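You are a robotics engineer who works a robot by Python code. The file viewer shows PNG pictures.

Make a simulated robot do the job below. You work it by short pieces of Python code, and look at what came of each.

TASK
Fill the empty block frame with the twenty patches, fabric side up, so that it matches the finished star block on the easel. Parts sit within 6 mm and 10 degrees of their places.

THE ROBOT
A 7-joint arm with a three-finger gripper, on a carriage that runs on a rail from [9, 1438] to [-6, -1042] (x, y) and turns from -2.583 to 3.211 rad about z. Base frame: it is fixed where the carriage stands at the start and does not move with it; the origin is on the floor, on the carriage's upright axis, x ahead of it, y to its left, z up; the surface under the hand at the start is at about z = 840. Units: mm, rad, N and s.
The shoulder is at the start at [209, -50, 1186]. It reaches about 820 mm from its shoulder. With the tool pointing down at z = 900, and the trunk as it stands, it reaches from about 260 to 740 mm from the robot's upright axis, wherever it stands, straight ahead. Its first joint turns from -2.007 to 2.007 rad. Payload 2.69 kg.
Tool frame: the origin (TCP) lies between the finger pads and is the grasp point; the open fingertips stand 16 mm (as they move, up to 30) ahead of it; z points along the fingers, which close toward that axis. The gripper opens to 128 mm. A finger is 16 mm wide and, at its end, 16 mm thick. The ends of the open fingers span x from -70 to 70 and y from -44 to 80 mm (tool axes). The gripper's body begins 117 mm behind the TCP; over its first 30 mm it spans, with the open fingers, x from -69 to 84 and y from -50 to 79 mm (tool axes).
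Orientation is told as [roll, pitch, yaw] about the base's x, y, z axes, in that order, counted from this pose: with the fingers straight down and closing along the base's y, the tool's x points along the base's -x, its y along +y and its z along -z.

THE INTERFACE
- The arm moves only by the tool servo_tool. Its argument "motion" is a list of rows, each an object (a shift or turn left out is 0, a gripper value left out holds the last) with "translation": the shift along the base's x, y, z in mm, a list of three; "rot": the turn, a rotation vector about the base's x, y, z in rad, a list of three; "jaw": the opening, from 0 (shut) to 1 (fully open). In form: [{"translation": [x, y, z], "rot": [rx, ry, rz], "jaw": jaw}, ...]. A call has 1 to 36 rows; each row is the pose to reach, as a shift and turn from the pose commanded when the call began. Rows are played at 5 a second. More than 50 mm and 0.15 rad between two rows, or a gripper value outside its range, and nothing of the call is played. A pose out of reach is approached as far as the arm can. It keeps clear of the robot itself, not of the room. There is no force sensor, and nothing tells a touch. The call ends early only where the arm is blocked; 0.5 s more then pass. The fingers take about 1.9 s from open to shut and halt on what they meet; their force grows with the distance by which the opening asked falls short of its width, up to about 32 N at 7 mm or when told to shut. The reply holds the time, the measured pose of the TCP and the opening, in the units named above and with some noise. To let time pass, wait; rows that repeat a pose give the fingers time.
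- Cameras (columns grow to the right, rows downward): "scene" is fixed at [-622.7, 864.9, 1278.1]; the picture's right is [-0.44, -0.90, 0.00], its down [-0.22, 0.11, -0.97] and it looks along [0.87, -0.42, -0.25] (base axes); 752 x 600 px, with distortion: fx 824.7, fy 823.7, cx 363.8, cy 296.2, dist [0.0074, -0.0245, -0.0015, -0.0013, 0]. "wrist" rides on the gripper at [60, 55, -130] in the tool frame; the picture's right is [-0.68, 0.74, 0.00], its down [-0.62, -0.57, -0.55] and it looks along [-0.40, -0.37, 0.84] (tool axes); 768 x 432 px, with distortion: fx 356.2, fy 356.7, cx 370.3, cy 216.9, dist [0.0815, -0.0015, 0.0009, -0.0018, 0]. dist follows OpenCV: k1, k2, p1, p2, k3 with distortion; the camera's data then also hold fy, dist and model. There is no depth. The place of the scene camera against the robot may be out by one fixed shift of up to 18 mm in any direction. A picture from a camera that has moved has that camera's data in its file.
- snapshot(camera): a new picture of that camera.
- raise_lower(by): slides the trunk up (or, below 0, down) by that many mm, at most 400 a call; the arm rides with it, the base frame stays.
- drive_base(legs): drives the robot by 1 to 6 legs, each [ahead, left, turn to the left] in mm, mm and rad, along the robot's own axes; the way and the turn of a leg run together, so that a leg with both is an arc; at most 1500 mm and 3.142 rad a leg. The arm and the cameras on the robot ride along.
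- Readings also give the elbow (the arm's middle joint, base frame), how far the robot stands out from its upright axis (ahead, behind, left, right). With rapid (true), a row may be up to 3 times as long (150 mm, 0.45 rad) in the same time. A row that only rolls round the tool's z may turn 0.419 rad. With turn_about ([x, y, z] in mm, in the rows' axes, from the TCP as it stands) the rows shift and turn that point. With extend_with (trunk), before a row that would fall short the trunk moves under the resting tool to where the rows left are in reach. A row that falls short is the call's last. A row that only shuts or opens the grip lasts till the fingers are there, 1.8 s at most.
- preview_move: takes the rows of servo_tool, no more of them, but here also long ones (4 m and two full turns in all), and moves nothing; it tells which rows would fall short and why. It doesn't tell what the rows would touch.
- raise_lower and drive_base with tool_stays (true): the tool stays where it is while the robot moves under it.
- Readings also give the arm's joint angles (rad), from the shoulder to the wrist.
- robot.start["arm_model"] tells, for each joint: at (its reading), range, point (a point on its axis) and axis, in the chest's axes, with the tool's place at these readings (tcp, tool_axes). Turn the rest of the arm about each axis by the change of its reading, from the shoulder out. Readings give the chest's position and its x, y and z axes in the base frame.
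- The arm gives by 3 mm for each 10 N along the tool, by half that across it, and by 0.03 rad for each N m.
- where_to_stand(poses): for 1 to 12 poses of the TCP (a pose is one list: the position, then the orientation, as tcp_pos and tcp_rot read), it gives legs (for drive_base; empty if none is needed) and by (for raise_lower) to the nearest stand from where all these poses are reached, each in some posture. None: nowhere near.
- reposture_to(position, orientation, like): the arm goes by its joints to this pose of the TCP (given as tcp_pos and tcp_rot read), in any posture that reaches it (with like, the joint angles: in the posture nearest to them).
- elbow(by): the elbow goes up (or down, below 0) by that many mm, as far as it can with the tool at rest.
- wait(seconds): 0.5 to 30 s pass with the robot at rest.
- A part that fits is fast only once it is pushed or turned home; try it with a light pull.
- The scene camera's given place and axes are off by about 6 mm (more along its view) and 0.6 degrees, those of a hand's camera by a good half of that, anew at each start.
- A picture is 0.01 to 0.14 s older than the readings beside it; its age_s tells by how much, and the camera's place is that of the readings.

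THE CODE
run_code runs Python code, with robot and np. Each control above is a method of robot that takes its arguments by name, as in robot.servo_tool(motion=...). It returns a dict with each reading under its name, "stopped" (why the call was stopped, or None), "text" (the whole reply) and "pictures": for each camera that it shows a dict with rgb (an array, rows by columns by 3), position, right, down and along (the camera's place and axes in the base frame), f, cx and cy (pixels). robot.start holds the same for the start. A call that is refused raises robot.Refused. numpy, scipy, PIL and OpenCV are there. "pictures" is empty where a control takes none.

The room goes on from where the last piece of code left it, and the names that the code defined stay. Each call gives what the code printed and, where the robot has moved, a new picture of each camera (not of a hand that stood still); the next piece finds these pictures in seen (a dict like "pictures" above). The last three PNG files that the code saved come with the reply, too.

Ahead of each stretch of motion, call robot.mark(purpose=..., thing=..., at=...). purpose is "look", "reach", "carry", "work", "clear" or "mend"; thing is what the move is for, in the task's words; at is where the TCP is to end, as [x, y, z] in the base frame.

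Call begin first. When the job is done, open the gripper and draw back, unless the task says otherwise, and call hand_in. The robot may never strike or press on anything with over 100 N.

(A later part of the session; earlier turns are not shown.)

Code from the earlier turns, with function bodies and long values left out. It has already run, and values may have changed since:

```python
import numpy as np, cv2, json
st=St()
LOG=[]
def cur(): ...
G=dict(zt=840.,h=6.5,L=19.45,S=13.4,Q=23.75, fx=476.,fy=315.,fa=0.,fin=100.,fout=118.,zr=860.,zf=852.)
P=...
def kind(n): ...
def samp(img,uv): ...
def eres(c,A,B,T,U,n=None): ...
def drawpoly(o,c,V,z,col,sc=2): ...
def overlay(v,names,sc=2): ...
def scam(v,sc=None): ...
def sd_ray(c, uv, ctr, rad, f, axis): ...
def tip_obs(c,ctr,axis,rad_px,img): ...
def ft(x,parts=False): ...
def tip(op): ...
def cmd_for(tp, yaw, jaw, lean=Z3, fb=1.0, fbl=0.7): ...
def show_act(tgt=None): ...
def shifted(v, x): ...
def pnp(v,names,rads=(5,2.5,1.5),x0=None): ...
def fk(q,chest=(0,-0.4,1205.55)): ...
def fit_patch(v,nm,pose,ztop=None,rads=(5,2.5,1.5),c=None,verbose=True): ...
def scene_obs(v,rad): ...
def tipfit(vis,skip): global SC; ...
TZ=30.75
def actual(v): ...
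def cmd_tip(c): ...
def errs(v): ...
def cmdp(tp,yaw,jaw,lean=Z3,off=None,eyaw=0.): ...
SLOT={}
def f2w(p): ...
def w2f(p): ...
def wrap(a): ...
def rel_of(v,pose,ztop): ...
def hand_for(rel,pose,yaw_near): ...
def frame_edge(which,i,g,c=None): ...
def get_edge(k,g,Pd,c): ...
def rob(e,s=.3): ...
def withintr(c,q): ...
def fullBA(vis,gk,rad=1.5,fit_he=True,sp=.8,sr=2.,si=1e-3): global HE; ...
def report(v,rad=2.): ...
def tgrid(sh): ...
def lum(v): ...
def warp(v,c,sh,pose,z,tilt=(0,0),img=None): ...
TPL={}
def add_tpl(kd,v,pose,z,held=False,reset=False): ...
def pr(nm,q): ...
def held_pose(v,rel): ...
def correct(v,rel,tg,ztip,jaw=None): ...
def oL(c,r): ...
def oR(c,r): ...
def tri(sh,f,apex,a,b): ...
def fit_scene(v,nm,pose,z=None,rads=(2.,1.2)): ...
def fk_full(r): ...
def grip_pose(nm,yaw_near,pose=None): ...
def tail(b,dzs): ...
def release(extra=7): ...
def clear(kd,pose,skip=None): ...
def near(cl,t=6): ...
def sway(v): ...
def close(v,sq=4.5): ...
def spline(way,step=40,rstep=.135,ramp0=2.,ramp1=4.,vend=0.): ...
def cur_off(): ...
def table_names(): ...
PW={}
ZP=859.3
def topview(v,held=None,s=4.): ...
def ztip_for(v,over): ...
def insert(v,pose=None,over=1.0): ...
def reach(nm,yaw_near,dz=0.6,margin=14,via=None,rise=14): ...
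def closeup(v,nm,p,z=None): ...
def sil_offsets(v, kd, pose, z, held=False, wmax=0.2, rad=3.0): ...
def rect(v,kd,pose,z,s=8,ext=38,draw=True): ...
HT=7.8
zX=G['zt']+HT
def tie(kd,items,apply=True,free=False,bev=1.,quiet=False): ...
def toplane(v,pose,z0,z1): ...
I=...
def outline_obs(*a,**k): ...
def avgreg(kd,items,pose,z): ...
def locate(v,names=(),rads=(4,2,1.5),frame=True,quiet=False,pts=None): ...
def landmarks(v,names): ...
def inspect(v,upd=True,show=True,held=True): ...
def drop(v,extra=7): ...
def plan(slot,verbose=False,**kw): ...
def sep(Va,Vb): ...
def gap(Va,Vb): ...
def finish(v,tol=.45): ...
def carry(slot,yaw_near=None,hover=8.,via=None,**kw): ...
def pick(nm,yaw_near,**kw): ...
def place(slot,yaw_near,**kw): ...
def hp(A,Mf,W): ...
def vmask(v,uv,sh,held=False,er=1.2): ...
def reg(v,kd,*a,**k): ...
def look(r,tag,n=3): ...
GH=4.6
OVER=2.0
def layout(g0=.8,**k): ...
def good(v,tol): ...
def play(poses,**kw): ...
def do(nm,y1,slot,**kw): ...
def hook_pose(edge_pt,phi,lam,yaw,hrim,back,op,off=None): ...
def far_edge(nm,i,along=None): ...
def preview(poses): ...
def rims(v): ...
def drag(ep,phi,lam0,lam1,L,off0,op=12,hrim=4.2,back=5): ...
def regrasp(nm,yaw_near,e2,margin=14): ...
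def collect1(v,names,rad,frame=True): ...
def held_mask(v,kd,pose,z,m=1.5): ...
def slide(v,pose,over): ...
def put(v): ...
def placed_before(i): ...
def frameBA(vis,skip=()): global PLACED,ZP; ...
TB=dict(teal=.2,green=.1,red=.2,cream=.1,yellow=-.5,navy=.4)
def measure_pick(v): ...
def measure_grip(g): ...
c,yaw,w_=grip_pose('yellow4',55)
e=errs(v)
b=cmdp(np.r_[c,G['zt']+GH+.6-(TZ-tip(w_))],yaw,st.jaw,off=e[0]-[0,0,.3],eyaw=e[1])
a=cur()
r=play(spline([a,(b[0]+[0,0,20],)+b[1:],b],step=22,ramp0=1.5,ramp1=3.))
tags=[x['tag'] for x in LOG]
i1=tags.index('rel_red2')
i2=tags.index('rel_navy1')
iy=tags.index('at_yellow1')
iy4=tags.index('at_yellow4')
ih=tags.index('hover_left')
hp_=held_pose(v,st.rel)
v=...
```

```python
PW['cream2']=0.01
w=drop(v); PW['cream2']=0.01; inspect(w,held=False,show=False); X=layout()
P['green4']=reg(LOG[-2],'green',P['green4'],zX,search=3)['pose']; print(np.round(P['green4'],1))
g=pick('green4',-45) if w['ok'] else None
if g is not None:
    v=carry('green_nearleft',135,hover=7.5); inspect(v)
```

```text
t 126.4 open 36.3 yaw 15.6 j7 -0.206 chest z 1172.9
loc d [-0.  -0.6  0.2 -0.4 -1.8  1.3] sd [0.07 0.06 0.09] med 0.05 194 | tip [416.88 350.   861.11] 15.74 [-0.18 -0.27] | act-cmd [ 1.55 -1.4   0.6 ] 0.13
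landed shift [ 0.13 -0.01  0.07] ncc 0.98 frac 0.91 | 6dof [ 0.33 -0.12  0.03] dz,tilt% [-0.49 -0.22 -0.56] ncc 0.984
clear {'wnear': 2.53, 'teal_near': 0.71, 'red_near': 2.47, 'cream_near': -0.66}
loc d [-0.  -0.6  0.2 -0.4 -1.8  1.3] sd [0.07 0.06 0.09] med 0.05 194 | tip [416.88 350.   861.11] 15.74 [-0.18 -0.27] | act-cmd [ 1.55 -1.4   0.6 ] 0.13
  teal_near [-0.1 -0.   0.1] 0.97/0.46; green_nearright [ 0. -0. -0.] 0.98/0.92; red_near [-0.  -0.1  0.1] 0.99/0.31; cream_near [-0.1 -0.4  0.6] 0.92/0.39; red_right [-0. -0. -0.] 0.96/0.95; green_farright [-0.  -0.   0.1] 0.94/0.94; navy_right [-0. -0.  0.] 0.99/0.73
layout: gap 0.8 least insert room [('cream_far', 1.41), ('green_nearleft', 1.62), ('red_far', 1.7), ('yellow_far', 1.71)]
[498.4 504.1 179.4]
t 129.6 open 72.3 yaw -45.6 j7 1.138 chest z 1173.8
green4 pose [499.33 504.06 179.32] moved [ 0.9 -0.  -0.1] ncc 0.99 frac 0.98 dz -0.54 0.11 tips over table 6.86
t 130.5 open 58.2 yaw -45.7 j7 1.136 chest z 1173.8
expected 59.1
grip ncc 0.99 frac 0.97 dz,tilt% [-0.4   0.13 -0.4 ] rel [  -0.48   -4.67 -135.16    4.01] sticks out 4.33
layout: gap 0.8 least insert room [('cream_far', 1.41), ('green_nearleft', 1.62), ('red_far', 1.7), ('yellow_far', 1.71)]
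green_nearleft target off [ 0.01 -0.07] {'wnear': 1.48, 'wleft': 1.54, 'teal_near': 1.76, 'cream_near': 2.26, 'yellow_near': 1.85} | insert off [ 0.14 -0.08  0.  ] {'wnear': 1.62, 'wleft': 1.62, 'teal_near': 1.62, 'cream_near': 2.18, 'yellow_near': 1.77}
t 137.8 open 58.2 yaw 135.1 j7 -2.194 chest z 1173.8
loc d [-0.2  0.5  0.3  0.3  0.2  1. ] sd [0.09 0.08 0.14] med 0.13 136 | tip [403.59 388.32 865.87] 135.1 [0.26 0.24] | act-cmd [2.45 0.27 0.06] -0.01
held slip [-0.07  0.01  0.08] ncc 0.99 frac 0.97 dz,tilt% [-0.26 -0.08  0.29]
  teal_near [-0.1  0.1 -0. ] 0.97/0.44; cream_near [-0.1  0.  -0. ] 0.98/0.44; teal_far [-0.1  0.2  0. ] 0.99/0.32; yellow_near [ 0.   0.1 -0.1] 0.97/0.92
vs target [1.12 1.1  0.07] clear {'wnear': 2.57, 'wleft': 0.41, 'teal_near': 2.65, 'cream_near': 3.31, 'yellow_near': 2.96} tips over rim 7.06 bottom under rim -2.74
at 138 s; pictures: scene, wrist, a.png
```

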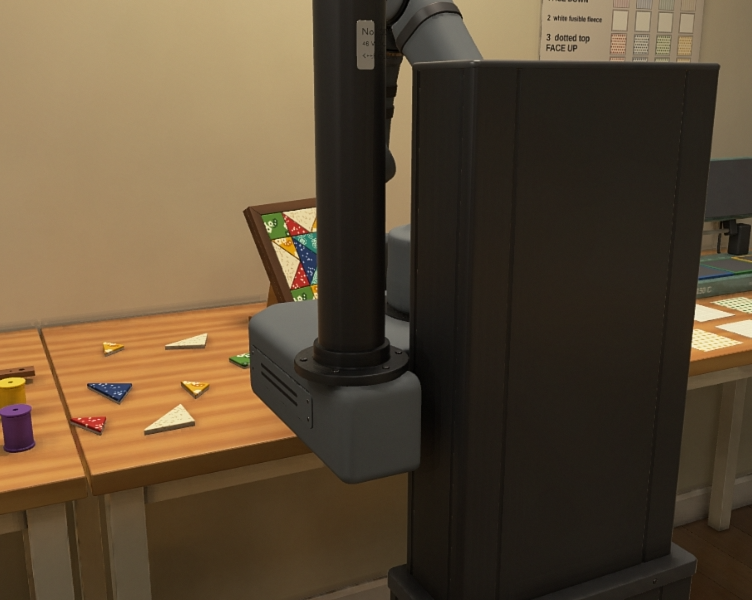

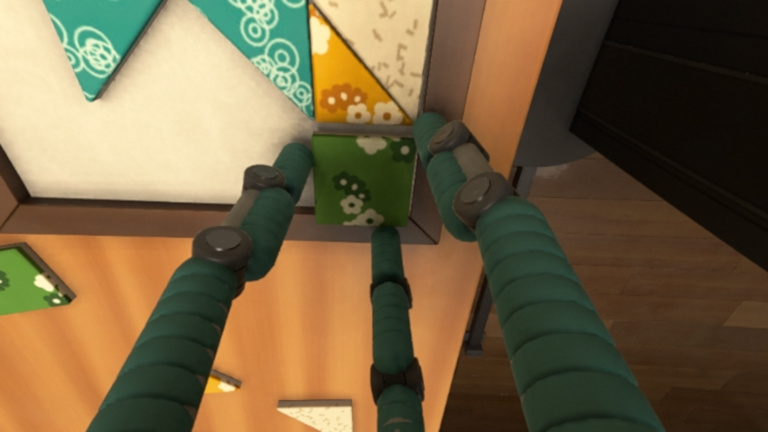

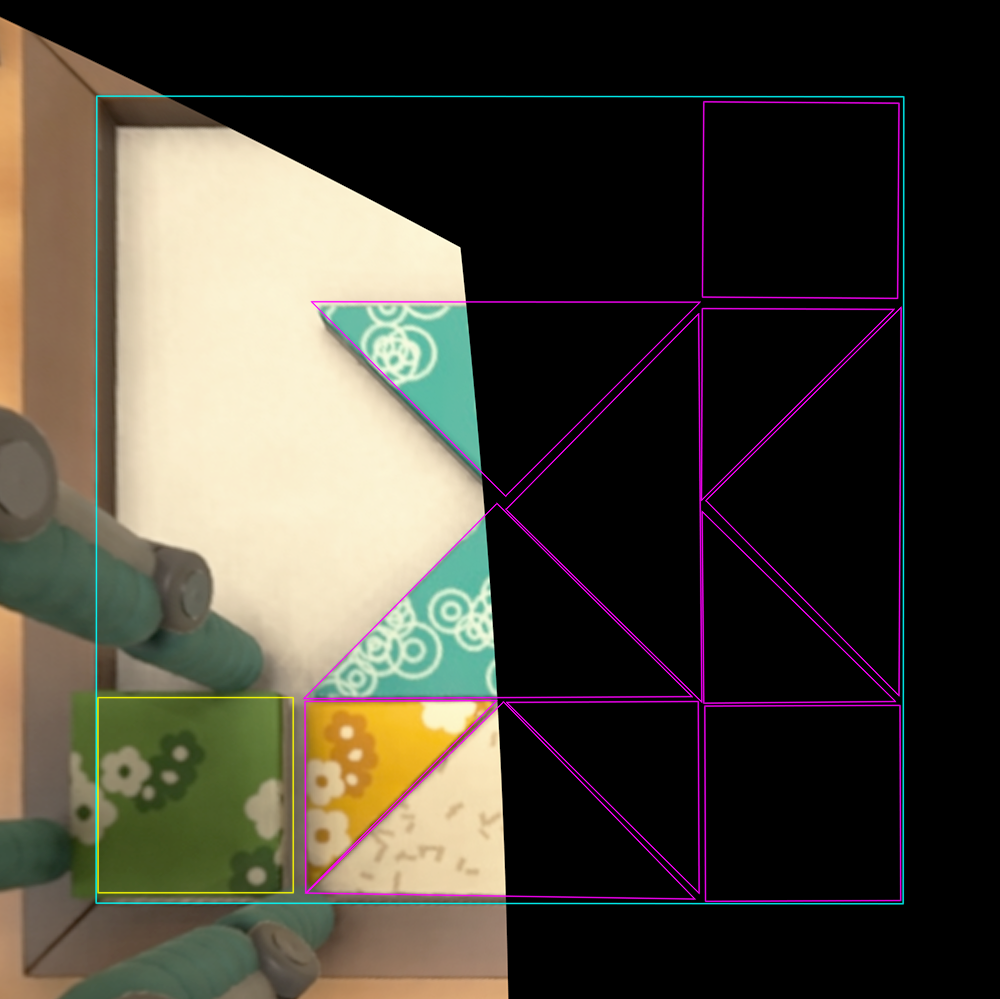

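```python
def stick(v): return HT-st.rel[3]-(tip(v['open'])-TZ)
def put2(v,need=.7):
    o1=stick(v)+1.0
    v=insert(v,over=o1); inspect(v,show=False)
    for k in range(2):
        if not v['ok']: print('CHECK'); return v
        if min(v['cl'].values())>=need: break
        v=slide(v,st.ins,over=o1); inspect(v,show=False)
    else:
        if min(v['cl'].values())<.45: print('NOT LINED UP'); return v
    p=(np.array(v['held'])+[0,0,360*np.round((st.ins[2]-v['held'][2])/360)])*.4+np.array(st.ins)*.6
    v=insert(v,p,over=OVER-.1); inspect(v,show=False)
    if not v['ok']: print('CHECK INSERT'); return v
    if good(v,.75): return drop(v)
    v=slide(v,st.tg,over=OVER); inspect(v,show=False)
    if good(v,1.1): return drop(v)
    print('NOT RELEASED'); return v
st.ins=np.array(st.ins)+[.3,0,0]
w=put2(v)
```

```text
t 138.3 open 58.2 yaw 135.0 j7 -2.196 chest z 1173.8
loc d [ 0.4  0.1  0.6  0.4 -0.7 -0.5] sd [0.09 0.08 0.14] med 0.11 137 | tip [402.57 387.14 865.01] 135.06 [0.29 0.22] | act-cmd [2.12 0.27 0.94] 0.03
held slip [0.01 0.   0.01] ncc 0.99 frac 0.97 dz,tilt% [-0.26 -0.09  0.31]
  teal_near [-0.1  0.1 -0. ] 0.97/0.47; cream_near [0.  0.  0.1] 0.98/0.46; teal_far [-0.1  0.1  0.1] 0.98/0.34; yellow_near [ 0.   0.1 -0. ] 0.96/0.92
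vs target [ 0.12 -0.08  0.04] clear {'wnear': 1.58, 'wleft': 1.6, 'teal_near': 1.63, 'cream_near': 2.14, 'yellow_near': 1.75} tips over rim 6.2 bottom under rim -1.87
t 139.2 open 58.2 yaw 135.0 j7 -2.182 chest z 1176.7
loc d [ 0.1  1.2  0.   0.2 -0.1  0.4] sd [0.1  0.08 0.14] med 0.09 132 | tip [401.45 386.74 860.44] 135.09 [0.2  0.32] | act-cmd [ 0.8  -0.13  0.66] 0.08
held slip [-0.01 -0.   -0.02] ncc 0.99 frac 0.97 dz,tilt% [-0.27 -0.35  0.21]
  teal_near [-0.  0. -0.] 0.97/0.48; cream_near [-0.1 -0.   0. ] 0.98/0.48; teal_far [0.1 0.  0.1] 0.98/0.35; yellow_near [ 0.  0. -0.] 0.98/0.87
vs target [-1.02 -0.48  0.05] clear {'wnear': 0.44, 'wleft': 1.99, 'teal_near': 2.15, 'cream_near': 1.76, 'yellow_near': 1.36} tips over rim 1.62 bottom under rim 2.7
t 139.7 open 58.2 yaw 135.0 j7 -2.176 chest z 1176.6
loc d [ 0.4  1.7  0.   0.3 -0.2  0.6] sd [0.1  0.08 0.14] med 0.11 131 | tip [401.89 387.39 860.48] 135.09 [0.17 0.29] | act-cmd [0.38 0.12 0.38] 0.12
held slip [-0.   -0.   -0.02] ncc 0.99 frac 0.97 dz,tilt% [-0.27 -0.24  0.12]
  teal_near [-0.  0. -0.] 0.97/0.46; cream_near [-0.1 -0.  -0. ] 0.98/0.46; teal_far [0.1 0.  0.1] 0.98/0.34; yellow_near [ 0.  0. -0.] 0.98/0.89
vs target [-0.58  0.17  0.03] clear {'wnear': 0.9, 'wleft': 1.35, 'teal_near': 2.22, 'cream_near': 2.42, 'yellow_near': 2.0} tips over rim 1.67 bottom under rim 2.66
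t 140.2 open 65.5 yaw 135.0 j7 -2.18 chest z 1176.6
loc d [ 0.5  1.5  0.   0.2 -0.1  0. ] sd [0.1  0.08 0.14] med 0.09 130 | tip [401.9  387.68 860.51] 135.14 [0.2  0.29] | act-cmd [0.39 0.4  0.41] 0.17
landed shift [-0.36 -0.01  0.23] ncc 0.99 frac 0.98 | 6dof [-0.37  0.05  0.12] dz,tilt% [-0.14  0.79  0.46] ncc 0.99
clear {'wnear': 0.43, 'wleft': 1.26, 'teal_near': 2.47, 'cream_near': 2.32, 'yellow_near': 2.09}
at 140 s; pictures: scene, wrist, a.png
```

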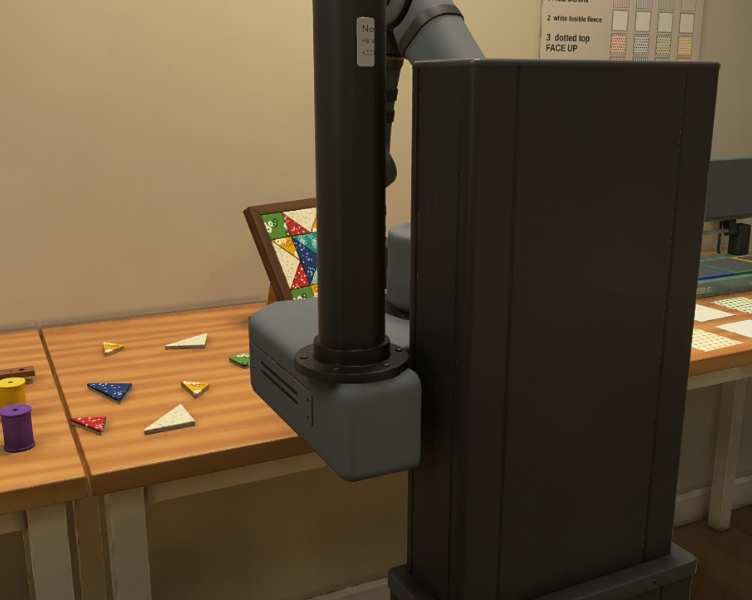

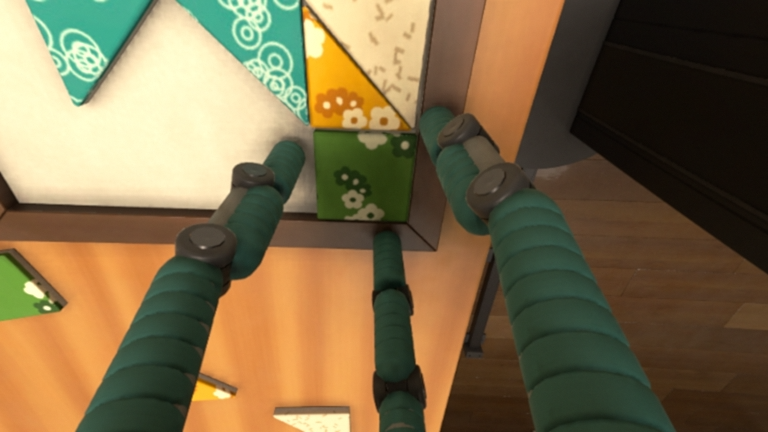

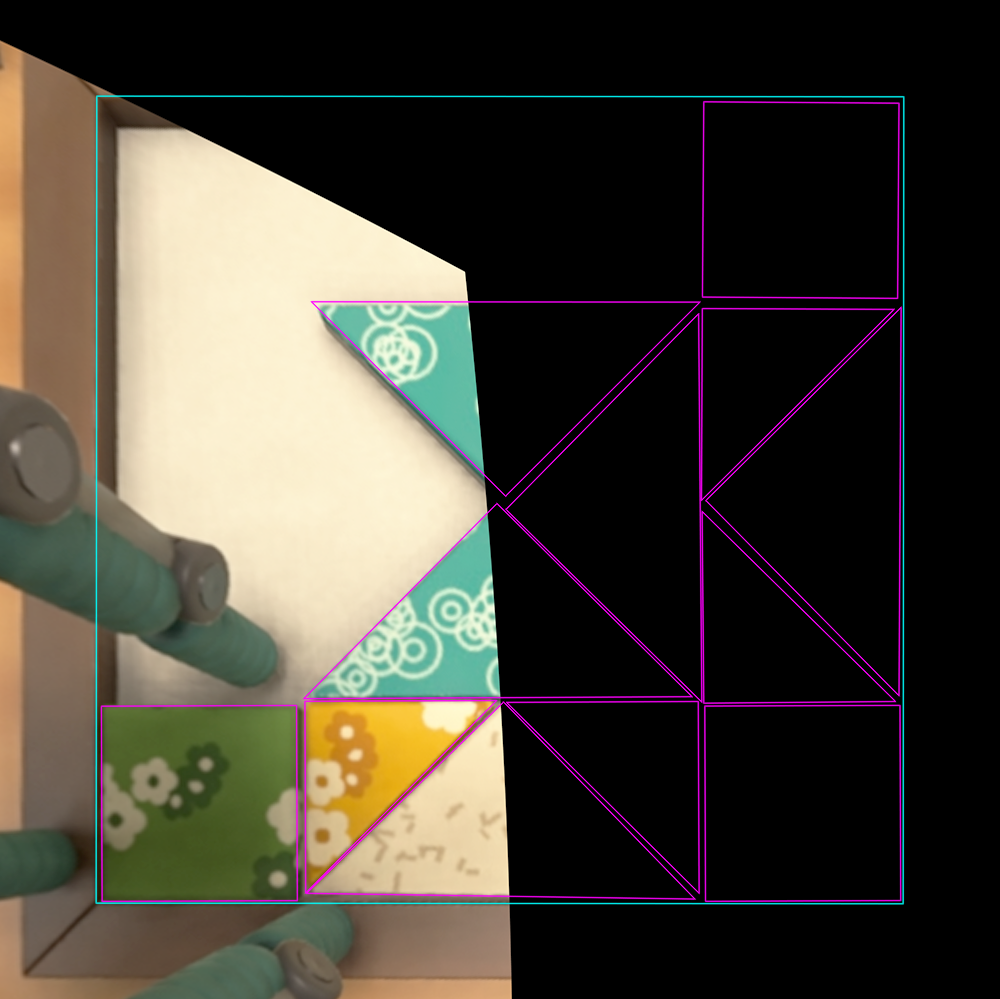

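```python
OFF=np.array([1.0,-.4,.5]); BIAS=np.array([-.7,-.4,-.8])
g=pick('yellow3',125)
if g is not None:
    v=carry('yellow_far',75,hover=7.); inspect(v,show=False)
    if v['ok']:
        st.tg=np.array(f2w(np.array(SLOT['yellow_far'])+[-1.8,-.3,0]))
        v=insert(v,over=OVER); inspect(v,show=False)
    if v['ok']:
        v=slide(v,st.tg,over=OVER); inspect(v,upd=False)
```

```text
t 143.1 open 43.1 yaw 125.3 j7 -1.813 chest z 1176.6
yellow3 pose [541.46 596.4   95.23] moved [-0.6 -0.6 -0. ] ncc 0.99 frac 0.78 dz -0.81 0.38 tips over table 5.8
t 143.9 open 29.1 yaw 125.1 j7 -1.798 chest z 1176.6
expected 29.4
grip ncc 0.98 frac 0.56 dz,tilt% [ 1.04 -1.7  -0.15] rel [  0.67  -0.4  -28.81   3.47] sticks out 4.51
layout: gap 0.8 least insert room [('cream_far', 1.4), ('red_far', 1.71), ('yellow_far', 1.71), ('green_farleft', 1.85)]
yellow_far target off [-0.02 -0.05] {'wfar': 2.35, 'red_right': 2.9, 'green_farright': 1.12, 'navy_right': 3.98, 'teal_far': 1.08} | insert off [0.63 0.59 0.  ] {'wfar': 1.71, 'red_right': 3.72, 'green_farright': 1.71, 'teal_far': 1.71}
t 147.3 open 29.1 yaw 73.8 j7 -1.599 chest z 1177.1
loc d [ 0.5  0.4 -0.4  0.8  0.1  0.1] sd [0.06 0.07 0.11] med 0.1 191 | tip [546.91 279.55 866.14] 74.0 [-0.03  0.17] | act-cmd [ 2.29 -0.66  0.47] 0.24
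held slip [0.07 0.06 0.1 ] ncc 0.98 frac 0.56 dz,tilt% [ 0.62 -1.21  0.25]
  teal_near [-0.1  0.   0. ] 0.97/0.66; cream_right [-0.  -0.1  0. ] 0.98/0.33; red_right [-0.1  0.   0. ] 0.98/0.95; green_farright [-0. -0. -0.] 0.98/0.73; navy_right [-0.  0. -0.] 0.99/0.77; teal_far [-0.1 -0.   0. ] 0.96/0.79
vs target [1.99 0.39 0.34] clear {'wfar': 0.27, 'red_right': 4.98, 'green_farright': 1.45, 'teal_far': 2.89} tips over rim 6.97 bottom under rim -2.46
t 148.1 open 29.1 yaw 73.4 j7 -1.6 chest z 1177.1
loc d [ 0.2  0.5 -0.4  0.6 -0.2  1.1] sd [0.05 0.07 0.1 ] med 0.12 194 | tip [545.46 280.28 861.34] 73.48 [ 0.43 -0.06] | act-cmd [ 2.2  -0.13  0.65] 0.05
held slip [-0.02 -0.03 -0.01] ncc 0.98 frac 0.56 dz,tilt% [ 1.11 -1.56  1.02]
  teal_near [-0.  0. -0.] 0.97/0.67; cream_right [-0. -0. -0.] 0.98/0.36; red_right [-0.1  0.  -0. ] 0.98/0.95; green_farright [-0.  -0.1 -0.1] 0.98/0.69; navy_right [-0.  0. -0.] 0.98/0.78; teal_far [-0.1 -0.   0. ] 0.97/0.73
vs target [ 2.31  1.33 -0.2 ] clear {'wfar': 1.87, 'red_right': 3.88, 'green_farright': 2.26, 'navy_right': 4.65, 'teal_far': 1.57} tips over rim 2.18 bottom under rim 2.34
at 148 s; pictures: scene, wrist
```

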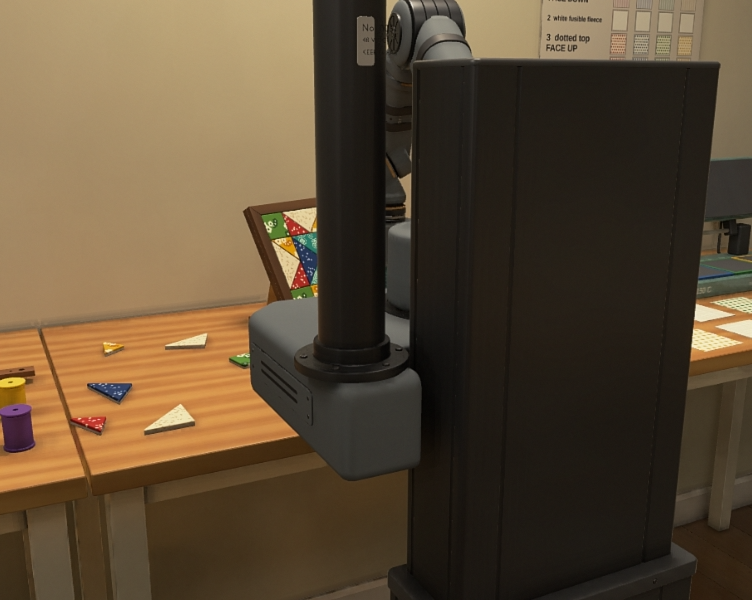

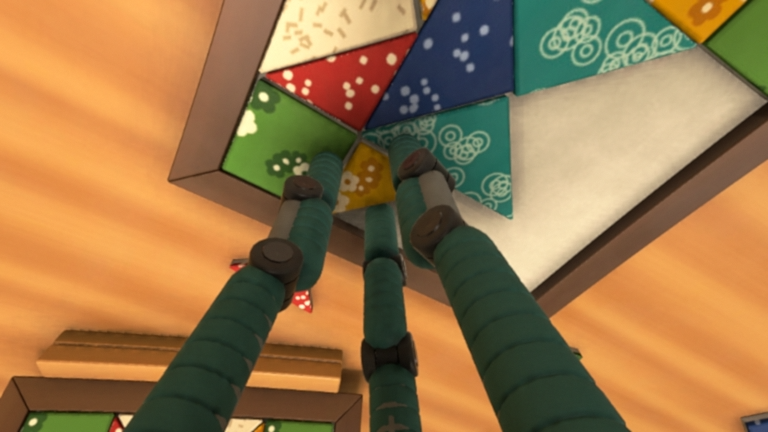

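```python
_insp=inspect
def inspect(v,upd=True,show=True,held=True):
    rel0=list(st.rel) if held else None
    _insp(v,upd,show,held)
    if held and not v['ok']:
        d=np.array(st.rel[:3])-rel0[:3]; q=reg(v,kind(st.nm),v['held'],v['hz'],held=True); v['ok']=bool(np.abs(d).max()<.3 and q['ncc']>.9)
v=slide(v,st.tg,over=OVER); inspect(v,upd=False)
```

```text
t 148.8 open 29.1 yaw 73.6 j7 -1.6 chest z 1177.1
loc d [ 1.2  0.2  0.   0.9 -0.7  0.5] sd [0.05 0.07 0.1 ] med 0.1 193 | tip [543.55 279.54 861.36] 73.51 [ 0.45 -0.06] | act-cmd [2.25 0.26 0.82] -0.08
held slip [ 0.01  0.   -0.01] ncc 0.98 frac 0.56 dz,tilt% [ 1.2  -1.59  1.01]
  teal_near [-0. -0.  0.] 0.97/0.72; cream_right [ 0. -0.  0.] 0.98/0.40; red_right [0. 0. 0.] 0.98/0.95; green_farright [-0. -0. -0.] 0.98/0.66; navy_right [ 0. -0. -0.] 0.98/0.80; teal_far [-0.3  0.  -0.3] 0.97/0.69
vs target [ 0.4   0.58 -0.18] clear {'wfar': 3.77, 'red_right': 1.95, 'green_farright': 1.51, 'navy_right': 2.62, 'teal_far': -0.33} tips over rim 2.2 bottom under rim 2.32
at 149 s; pictures: scene, wrist, a.png
```

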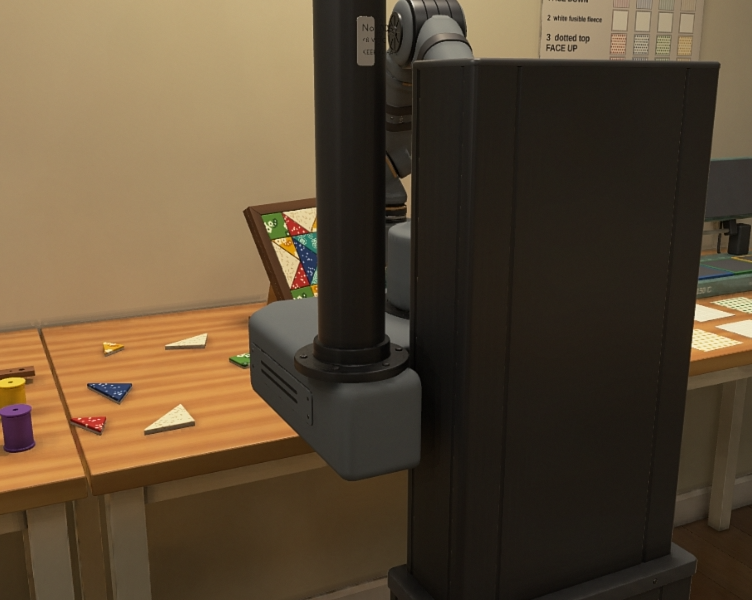

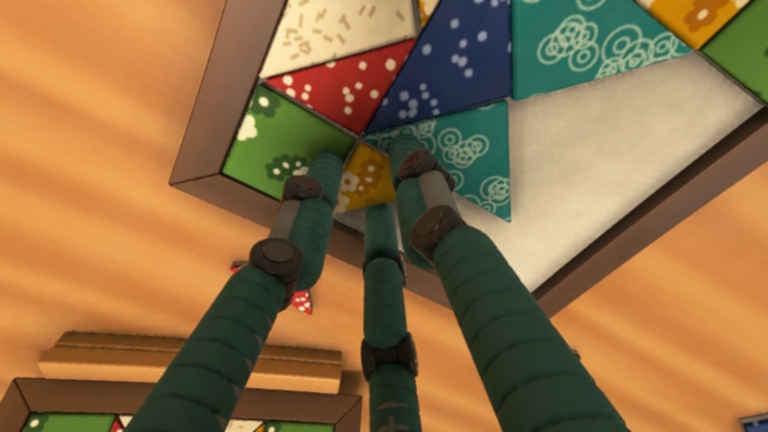

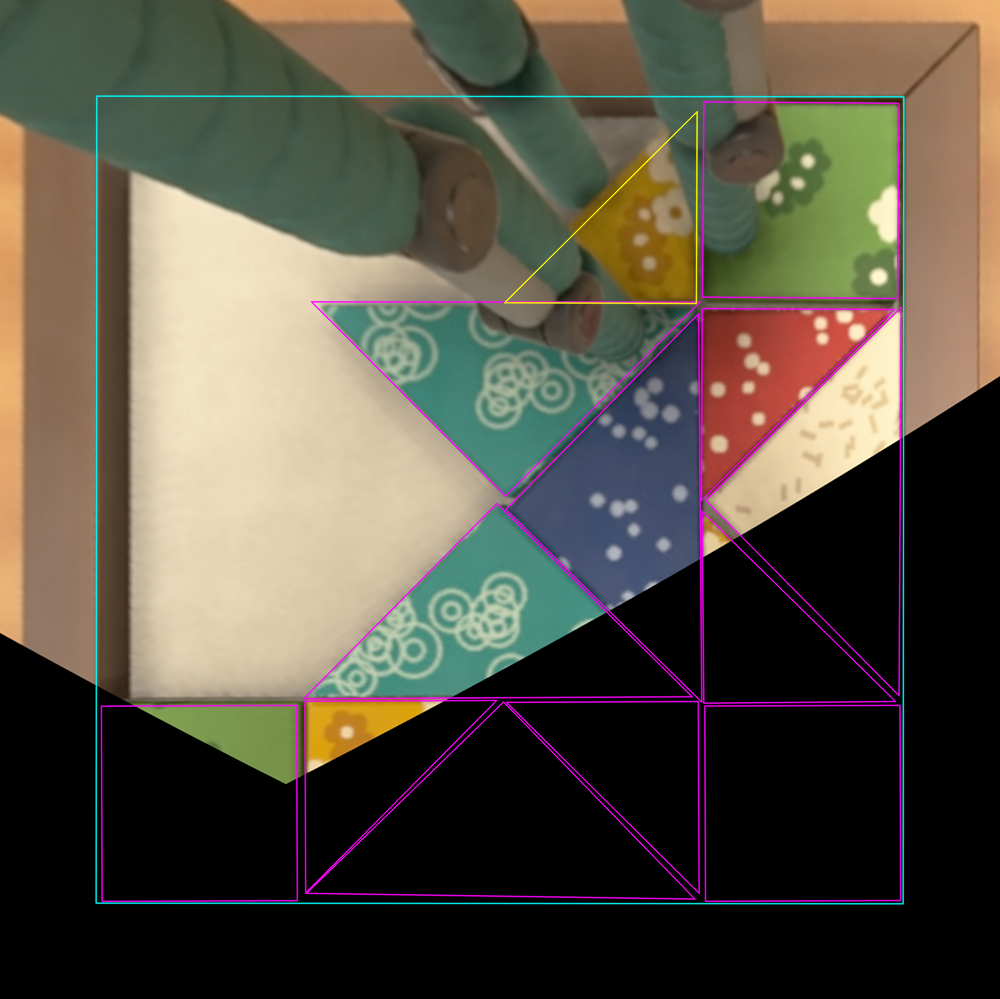

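```python
w=drop(v); PW['teal2']=0.01; inspect(w,held=False,show=False)
OFF=np.array([1.6,-.3,.6])
g=pick('cream4',77) if abs(P['yellow3'][0]-v['held'][0])<1.5 else None
if g is not None:
    v=carry('cream_far',30,hover=7.5); inspect(v,show=False)
    if v['ok']: w=put2(v)
```

```text
t 149.4 open 36.3 yaw 73.6 j7 -1.6 chest z 1177.1
loc d [ 0.4  0.3 -0.2  0.9  0.   0.2] sd [0.05 0.07 0.1 ] med 0.11 200 | tip [543.47 279.53 861.41] 73.5 [ 0.44 -0.09] | act-cmd [2.18 0.25 0.87] -0.09
landed shift [ 0.35 -0.15 -0.05] ncc 0.98 frac 0.71 | 6dof [ 0.08 -0.29  0.04] dz,tilt% [ 0.59 -1.06 -0.87] ncc 0.983
clear {'wfar': 3.43, 'red_right': 2.1, 'green_farright': 1.37, 'navy_right': 2.93, 'teal_far': 0.01}
loc d [ 0.4  0.3 -0.2  0.9 -0.   0.2] sd [0.05 0.07 0.1 ] med 0.11 200 | tip [543.47 279.53 861.41] 73.5 [ 0.44 -0.09] | act-cmd [2.18 0.26 0.87] -0.09
  teal_near [-0. -0.  0.] 0.97/0.72; cream_right [-0.  -0.1  0. ] 0.98/0.40; red_right [-0.  0.  0.] 0.98/0.95; green_farright [-0.1 -0.   0.1] 0.97/0.60; navy_right [-0. -0. -0.] 0.98/0.81; teal_far [-0.4  0.  -0.4] 0.96/0.55
t 152.8 open 55.1 yaw 77.1 j7 -0.6 chest z 1179.9
cream4 pose [431.07 655.24  47.2 ] moved [-0.4  1.3  0.1] ncc 0.98 frac 0.79 dz -0.45 0.13 tips over table 5.78
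t 153.6 open 41.6 yaw 77.2 j7 -0.595 chest z 1179.9
expected 41.8
grip ncc 0.95 frac 0.64 dz,tilt% [ 0.06  0.1  -0.5 ] rel [  1.04  -0.   -29.79   3.1 ] sticks out 4.7
layout: gap 0.8 least insert room [('cream_far', 1.58), ('red_far', 1.72), ('green_farleft', 1.79), ('cream_left', 1.79)]
cream_far target off [ 0.49 -0.57] {'wfar': 0.98, 'green_farright': 1.8, 'teal_far': 2.18, 'yellow_far': 1.66} | insert off [-0.6  0.5  0. ] {'wfar': 1.58, 'green_farright': 2.26, 'teal_far': 1.58, 'yellow_far': 1.58}
t 157.2 open 41.6 yaw 29.7 j7 -0.756 chest z 1174.2
loc d [-0.1 -0.2  0.7  0.4 -0.1 -1.5] sd [0.07 0.09 0.13] med 0.11 128 | tip [560.07 314.6  866.8 ] 29.64 [-0.05 -0.35] | act-cmd [ 2.43 -0.26  0.54] -0.1
held slip [-0.02 -0.05  0.08] ncc 0.93 frac 0.64 dz,tilt% [-0.    0.09 -0.61]
  cream_right [ 0.1  0.  -0.1] 0.99/0.67; red_right [ 0.1  0.  -0. ] 0.99/0.95; green_farright [-0.1 -0.  -0.1] 0.99/0.72; navy_right [ 0.1 -0.   0. ] 0.99/0.46; teal_far [ 0.1 -0.1 -0.1] 0.97/0.98; yellow_far [ 0.  -0.   0.2] 0.93/0.40
vs target [ 0.22  0.49 -0.02] clear {'wfar': 0.74, 'green_farright': 2.32, 'teal_far': 2.33, 'yellow_far': 2.17} tips over rim 7.44 bottom under rim -2.75
t 158.1 open 41.6 yaw 29.8 j7 -0.756 chest z 1174.2
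loc d [ 0.2 -0.3  0.6 -0.2 -0.  -0.6] sd [0.07 0.09 0.12] med 0.09 128 | tip [559.08 314.17 865.31] 29.68 [-0.   -0.29] | act-cmd [ 2.26 -0.69  0.81] -0.08
held slip [-0.    0.   -0.03] ncc 0.93 frac 0.64 dz,tilt% [-0.03 -0.22 -0.54]
  cream_right [ 0.1 -0.  -0. ] 0.98/0.68; red_right [ 0.  0. -0.] 0.99/0.95; green_farright [-0.1 -0.  -0.1] 0.99/0.70; navy_right [ 0.2 -0.  -0. ] 0.99/0.48; teal_far [ 0.1 -0.1 -0. ] 0.97/0.98; yellow_far [ 0.  -0.1  0.1] 0.92/0.35
vs target [-0.77  0.06 -0.01] clear {'wfar': 1.75, 'green_farright': 1.84, 'teal_far': 1.32, 'yellow_far': 1.17} tips over rim 5.96 bottom under rim -1.26
t 158.9 open 41.6 yaw 29.8 j7 -0.749 chest z 1174.1
loc d [ 0.3  0.4  0.6 -0.1  0.1  0. ] sd [0.06 0.09 0.12] med 0.1 118 | tip [558.74 315.36 861.07] 29.63 [-0.03 -0.28] | act-cmd [1.82 0.24 0.62] -0.14
held slip [-0.   -0.01  0.01] ncc 0.93 frac 0.64 dz,tilt% [-0.02 -0.16 -0.57]
  cream_right [ 0.1 -0.  -0.1] 0.99/0.70; red_right [ 0.  -0.  -0.1] 0.99/0.95; green_farright [-0.1 -0.  -0.1] 0.99/0.71; navy_right [ 0.2 -0.  -0.1] 0.98/0.50; teal_far [ 0. -0. -0.] 0.97/0.98
vs target [-1.12  1.25 -0.05] clear {'wfar': 2.06, 'green_farright': 3.02, 'teal_far': 0.96, 'yellow_far': 1.78} tips over rim 1.71 bottom under rim 2.98
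t 159.6 open 41.6 yaw 29.8 j7 -0.754 chest z 1174.2
loc d [-0.2  0.   0.4  0.2 -0.  -0.4] sd [0.06 0.09 0.12] med 0.08 128 | tip [559.95 314.02 861.29] 29.67 [-0.03 -0.29] | act-cmd [ 2.08 -0.04  0.6 ] -0.14
held slip [-0.   -0.01 -0.01] ncc 0.93 frac 0.64 dz,tilt% [ 0.   -0.2  -0.51]
  cream_right [ 0.1 -0.  -0. ] 0.98/0.67; red_right [ 0.  0. -0.] 0.99/0.95; green_farright [-0. -0. -0.] 0.99/0.71; navy_right [ 0.1 -0.  -0. ] 0.98/0.47; teal_far [ 0. -0. -0.] 0.97/0.98; yellow_far [ 0.  -0.   0.1] 0.92/0.33
vs target [ 0.09 -0.1  -0.02] clear {'wfar': 0.88, 'green_farright': 1.75, 'teal_far': 2.17, 'yellow_far': 1.68} tips over rim 1.94 bottom under rim 2.76
t 160.6 open 49.1 yaw 29.8 j7 -0.754 chest z 1174.2
loc d [-0.6 -0.4  0.4  0.6 -0.  -2.1] sd [0.06 0.09 0.12] med 0.1 118 | tip [559.94 313.83 861.32] 29.67 [-0.02 -0.36] | act-cmd [ 2.07 -0.23  0.63] -0.15
landed shift [-0.82 -0.15  0.07] ncc 0.96 frac 0.74 | 6dof [-0.75 -0.17  0.05] dz,tilt% [-0.15  0.08 -0.11] ncc 0.964
clear {'wfar': 1.66, 'green_farright': 1.57, 'teal_far': 1.35, 'yellow_far': 0.96}
at 161 s; pictures: scene, wrist, a.png
```

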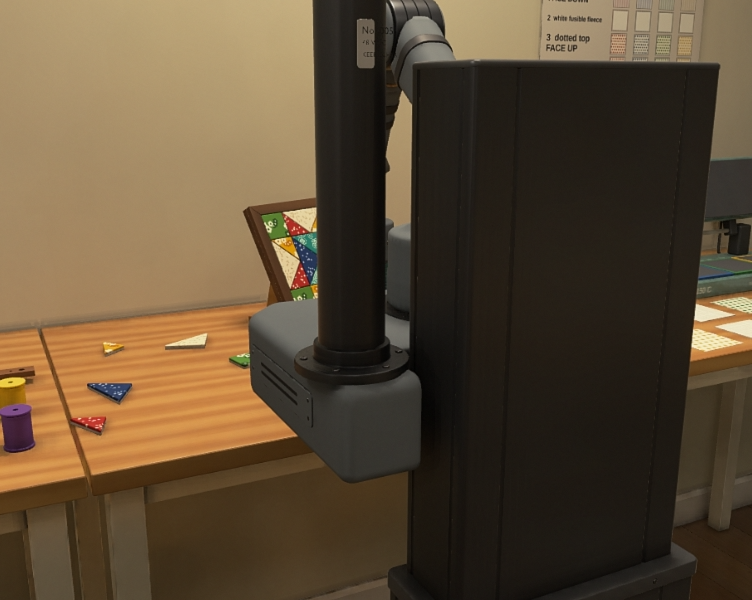

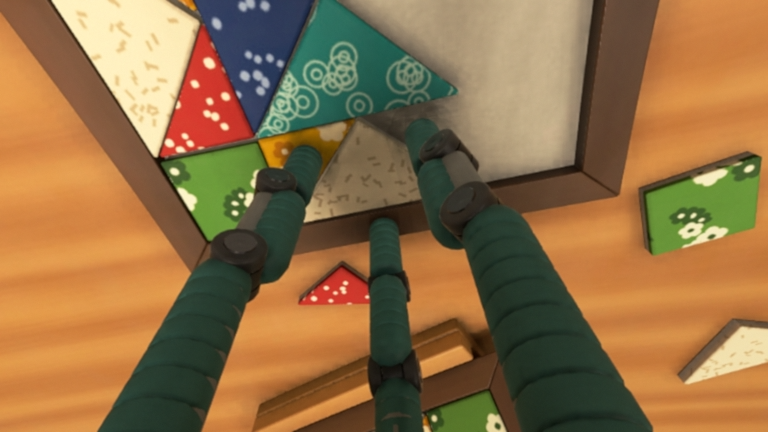

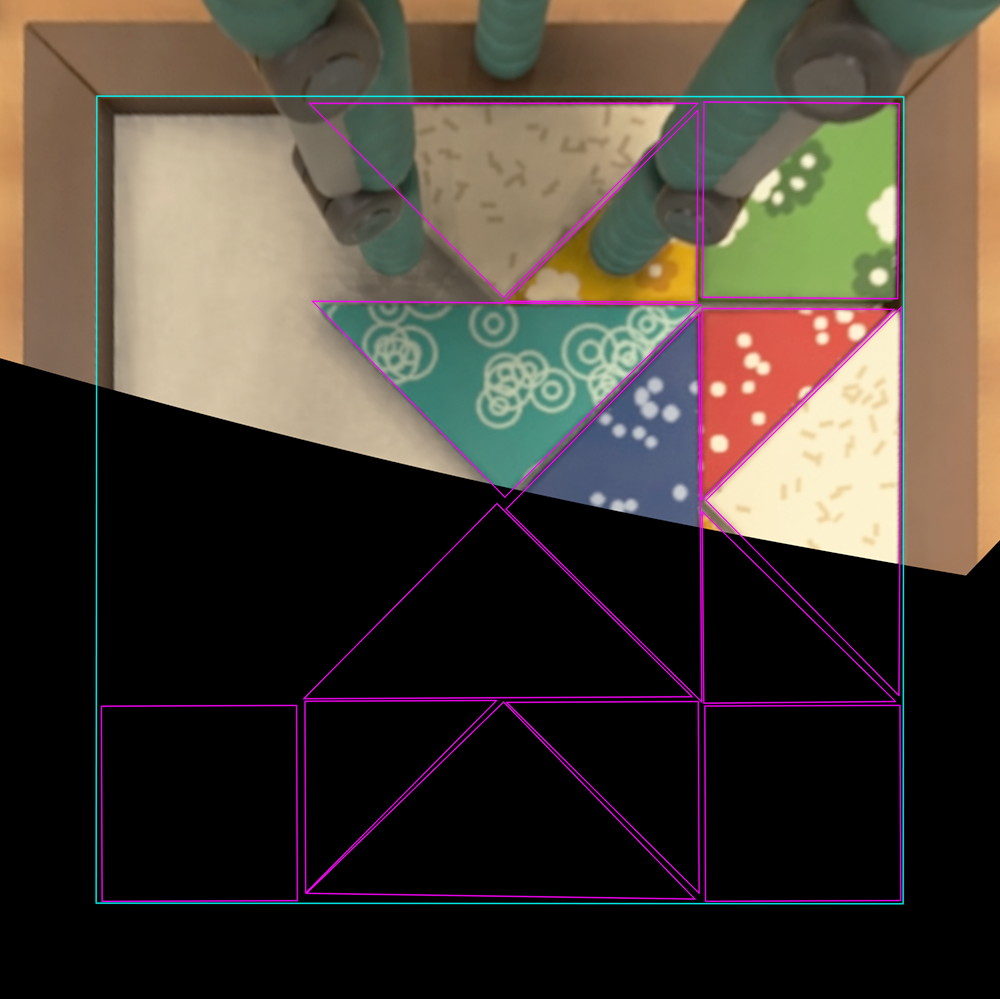

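```python
OFF=np.array([2.0,-.3,.6]); BIAS=np.array([-.6,-.4,-.6])
g=pick('red1',18)
if g is not None:
    v=carry('red_far',-15,hover=7.5); inspect(v,show=False)
    if v['ok']:
        st.tg=np.array(f2w(np.array(SLOT['red_far'])+[-.5,-1.6,0])); print('snug',near(clear('red',st.tg)))
        v=insert(v,over=OVER); inspect(v,show=False)
    if v['ok']:
        v=slide(v,np.array(st.tg)+[0,-.2,0],over=OVER); inspect(v,upd=False)
```

```text
t 162.6 open 42.8 yaw 18.5 j7 -0.773 chest z 1174.2
red1 pose [647.54 274.71 -11.67] moved [ 0.2  0.  -0.2] ncc 0.98 frac 0.83 dz -1.19 0.38 tips over table 4.88
t 163.5 open 29.1 yaw 18.4 j7 -0.773 chest z 1174.2
expected 29.4
grip ncc 0.98 frac 0.58 dz,tilt% [-0.32 -0.24  0.12] rel [  0.64  -0.23 -29.86   2.84] sticks out 5.15
layout: gap 0.8 least insert room [('red_far', 1.64), ('green_farleft', 1.81), ('cream_left', 1.83), ('red_left', 2.14)]
red_far target off [ 0.15 -0.94] {'wfar': 2.18, 'teal_far': 1.1, 'yellow_far': 2.1, 'cream_far': 0.8} | insert off [0.54 1.73 0.  ] {'wfar': 1.64, 'teal_far': 1.64, 'yellow_far': 3.89, 'cream_far': 1.64}
t 166.1 open 29.1 yaw -15.2 j7 0.127 chest z 1174.5
loc d [-0.6 -0.5  0.7 -1.  -0.1 -0.2] sd [0.06 0.06 0.09] med 0.13 174 | tip [545.58 351.65 865.6 ] -15.01 [-0.18 -0.14] | act-cmd [ 1.82 -0.35 -0.46] 0.18
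held slip [-0.01  0.   -0.11] ncc 0.98 frac 0.58 dz,tilt% [0.42 0.07 0.55]
  teal_near [ 0.1 -0.1 -0.1] 0.98/0.98; green_nearright [-0.1  0.  -0.1] 0.98/0.64; red_near [ 0.  -0.1 -0.1] 0.99/0.90; cream_near [ 0.2 -0.1 -0.1] 0.97/0.53; yellow_right [-0.1 -0.2 -0.2] 0.92/0.92; cream_right [-0.1 -0.1  0. ] 0.98/0.83; green_farright [-0.1 -0.   0.3] 0.97/0.41; navy_right [-0. -0.  0.] 0.99/0.91; teal_far [-0.1  0.  -0.1] 0.96/0.32; yellow_near [ 0.2  0.  -0. ] 0.99/0.53; cream_far [-0.   0.1 -0.1] 0.95/0.35
vs target [0.35 1.69 0.06] clear {'wfar': 1.85, 'teal_far': 1.44, 'yellow_far': 3.78, 'cream_far': 1.76} tips over rim 6.44 bottom under rim -1.29
snug {'wfar': 2.83, 'teal_far': 0.45, 'yellow_far': 1.23, 'cream_far': 0.79}
t 167.1 open 29.1 yaw -15.2 j7 0.131 chest z 1174.5
loc d [-0.4 -0.2  0.7 -0.8 -0.5 -1.6] sd [0.06 0.05 0.08] med 0.14 166 | tip [545.24 351.56 861.32] -15.02 [-0.16 -0.11] | act-cmd [ 1.28 -0.47 -0.31] 0.23
held slip [ 0. -0. -0.] ncc 0.98 frac 0.58 dz,tilt% [0.25 0.03 0.22]
  teal_near [ 0.1 -0.1 -0.1] 0.98/0.98; green_nearright [-0.1 -0.  -0. ] 0.98/0.58; red_near [ 0.  -0.1 -0.1] 0.99/0.87; cream_near [ 0.1 -0.1 -0.1] 0.97/0.47; yellow_right [-0.  -0.1 -0.1] 0.92/0.92; cream_right [-0.1 -0.1  0. ] 0.98/0.82; green_farright [-0.1 -0.   0.3] 0.97/0.44; navy_right [-0. -0.  0.] 0.99/0.90; yellow_near [ 0.2 -0.  -0. ] 0.99/0.54; cream_far [-0.   0.1 -0.1] 0.93/0.36
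vs target [0.66 2.26 0.05] clear {'wfar': 2.18, 'teal_far': 1.1, 'yellow_far': 3.58, 'cream_far': 1.94} tips over rim 2.15 bottom under rim 2.99
t 167.9 open 29.1 yaw -15.3 j7 0.136 chest z 1174.5
loc d [-0.8  0.2  0.6 -0.4  0.3  0.6] sd [0.06 0.05 0.08] med 0.11 169 | tip [544.34 349.76 861.25] -15.51 [-0.19 -0.15] | act-cmd [ 0.95 -0.19 -0.25] -0.22
held slip [-0.01 -0.01 -0.01] ncc 0.98 frac 0.58 dz,tilt% [ 0.03 -0.22  0.01]
  teal_near [ 0.1 -0.  -0.1] 0.98/0.98; green_nearright [-0.1  0.  -0. ] 0.98/0.62; red_near [ 0.  -0.  -0.1] 0.99/0.89; cream_near [ 0.1 -0.  -0.1] 0.97/0.50; yellow_right [-0.  -0.1 -0.1] 0.92/0.92; cream_right [-0.1 -0.1 -0. ] 0.98/0.80; green_farright [-0.1 -0.   0.2] 0.97/0.48; navy_right [-0. -0. -0.] 0.99/0.89; yellow_near [ 0.2  0.  -0. ] 0.99/0.54; cream_far [-0.1  0.   0. ] 0.92/0.32
vs target [-0.25  0.45 -0.46] clear {'wfar': 2.97, 'teal_far': 0.31, 'yellow_far': 1.72, 'cream_far': 1.01} tips over rim 2.08 bottom under rim 3.06
at 168 s; pictures: scene, wrist, a.png
```

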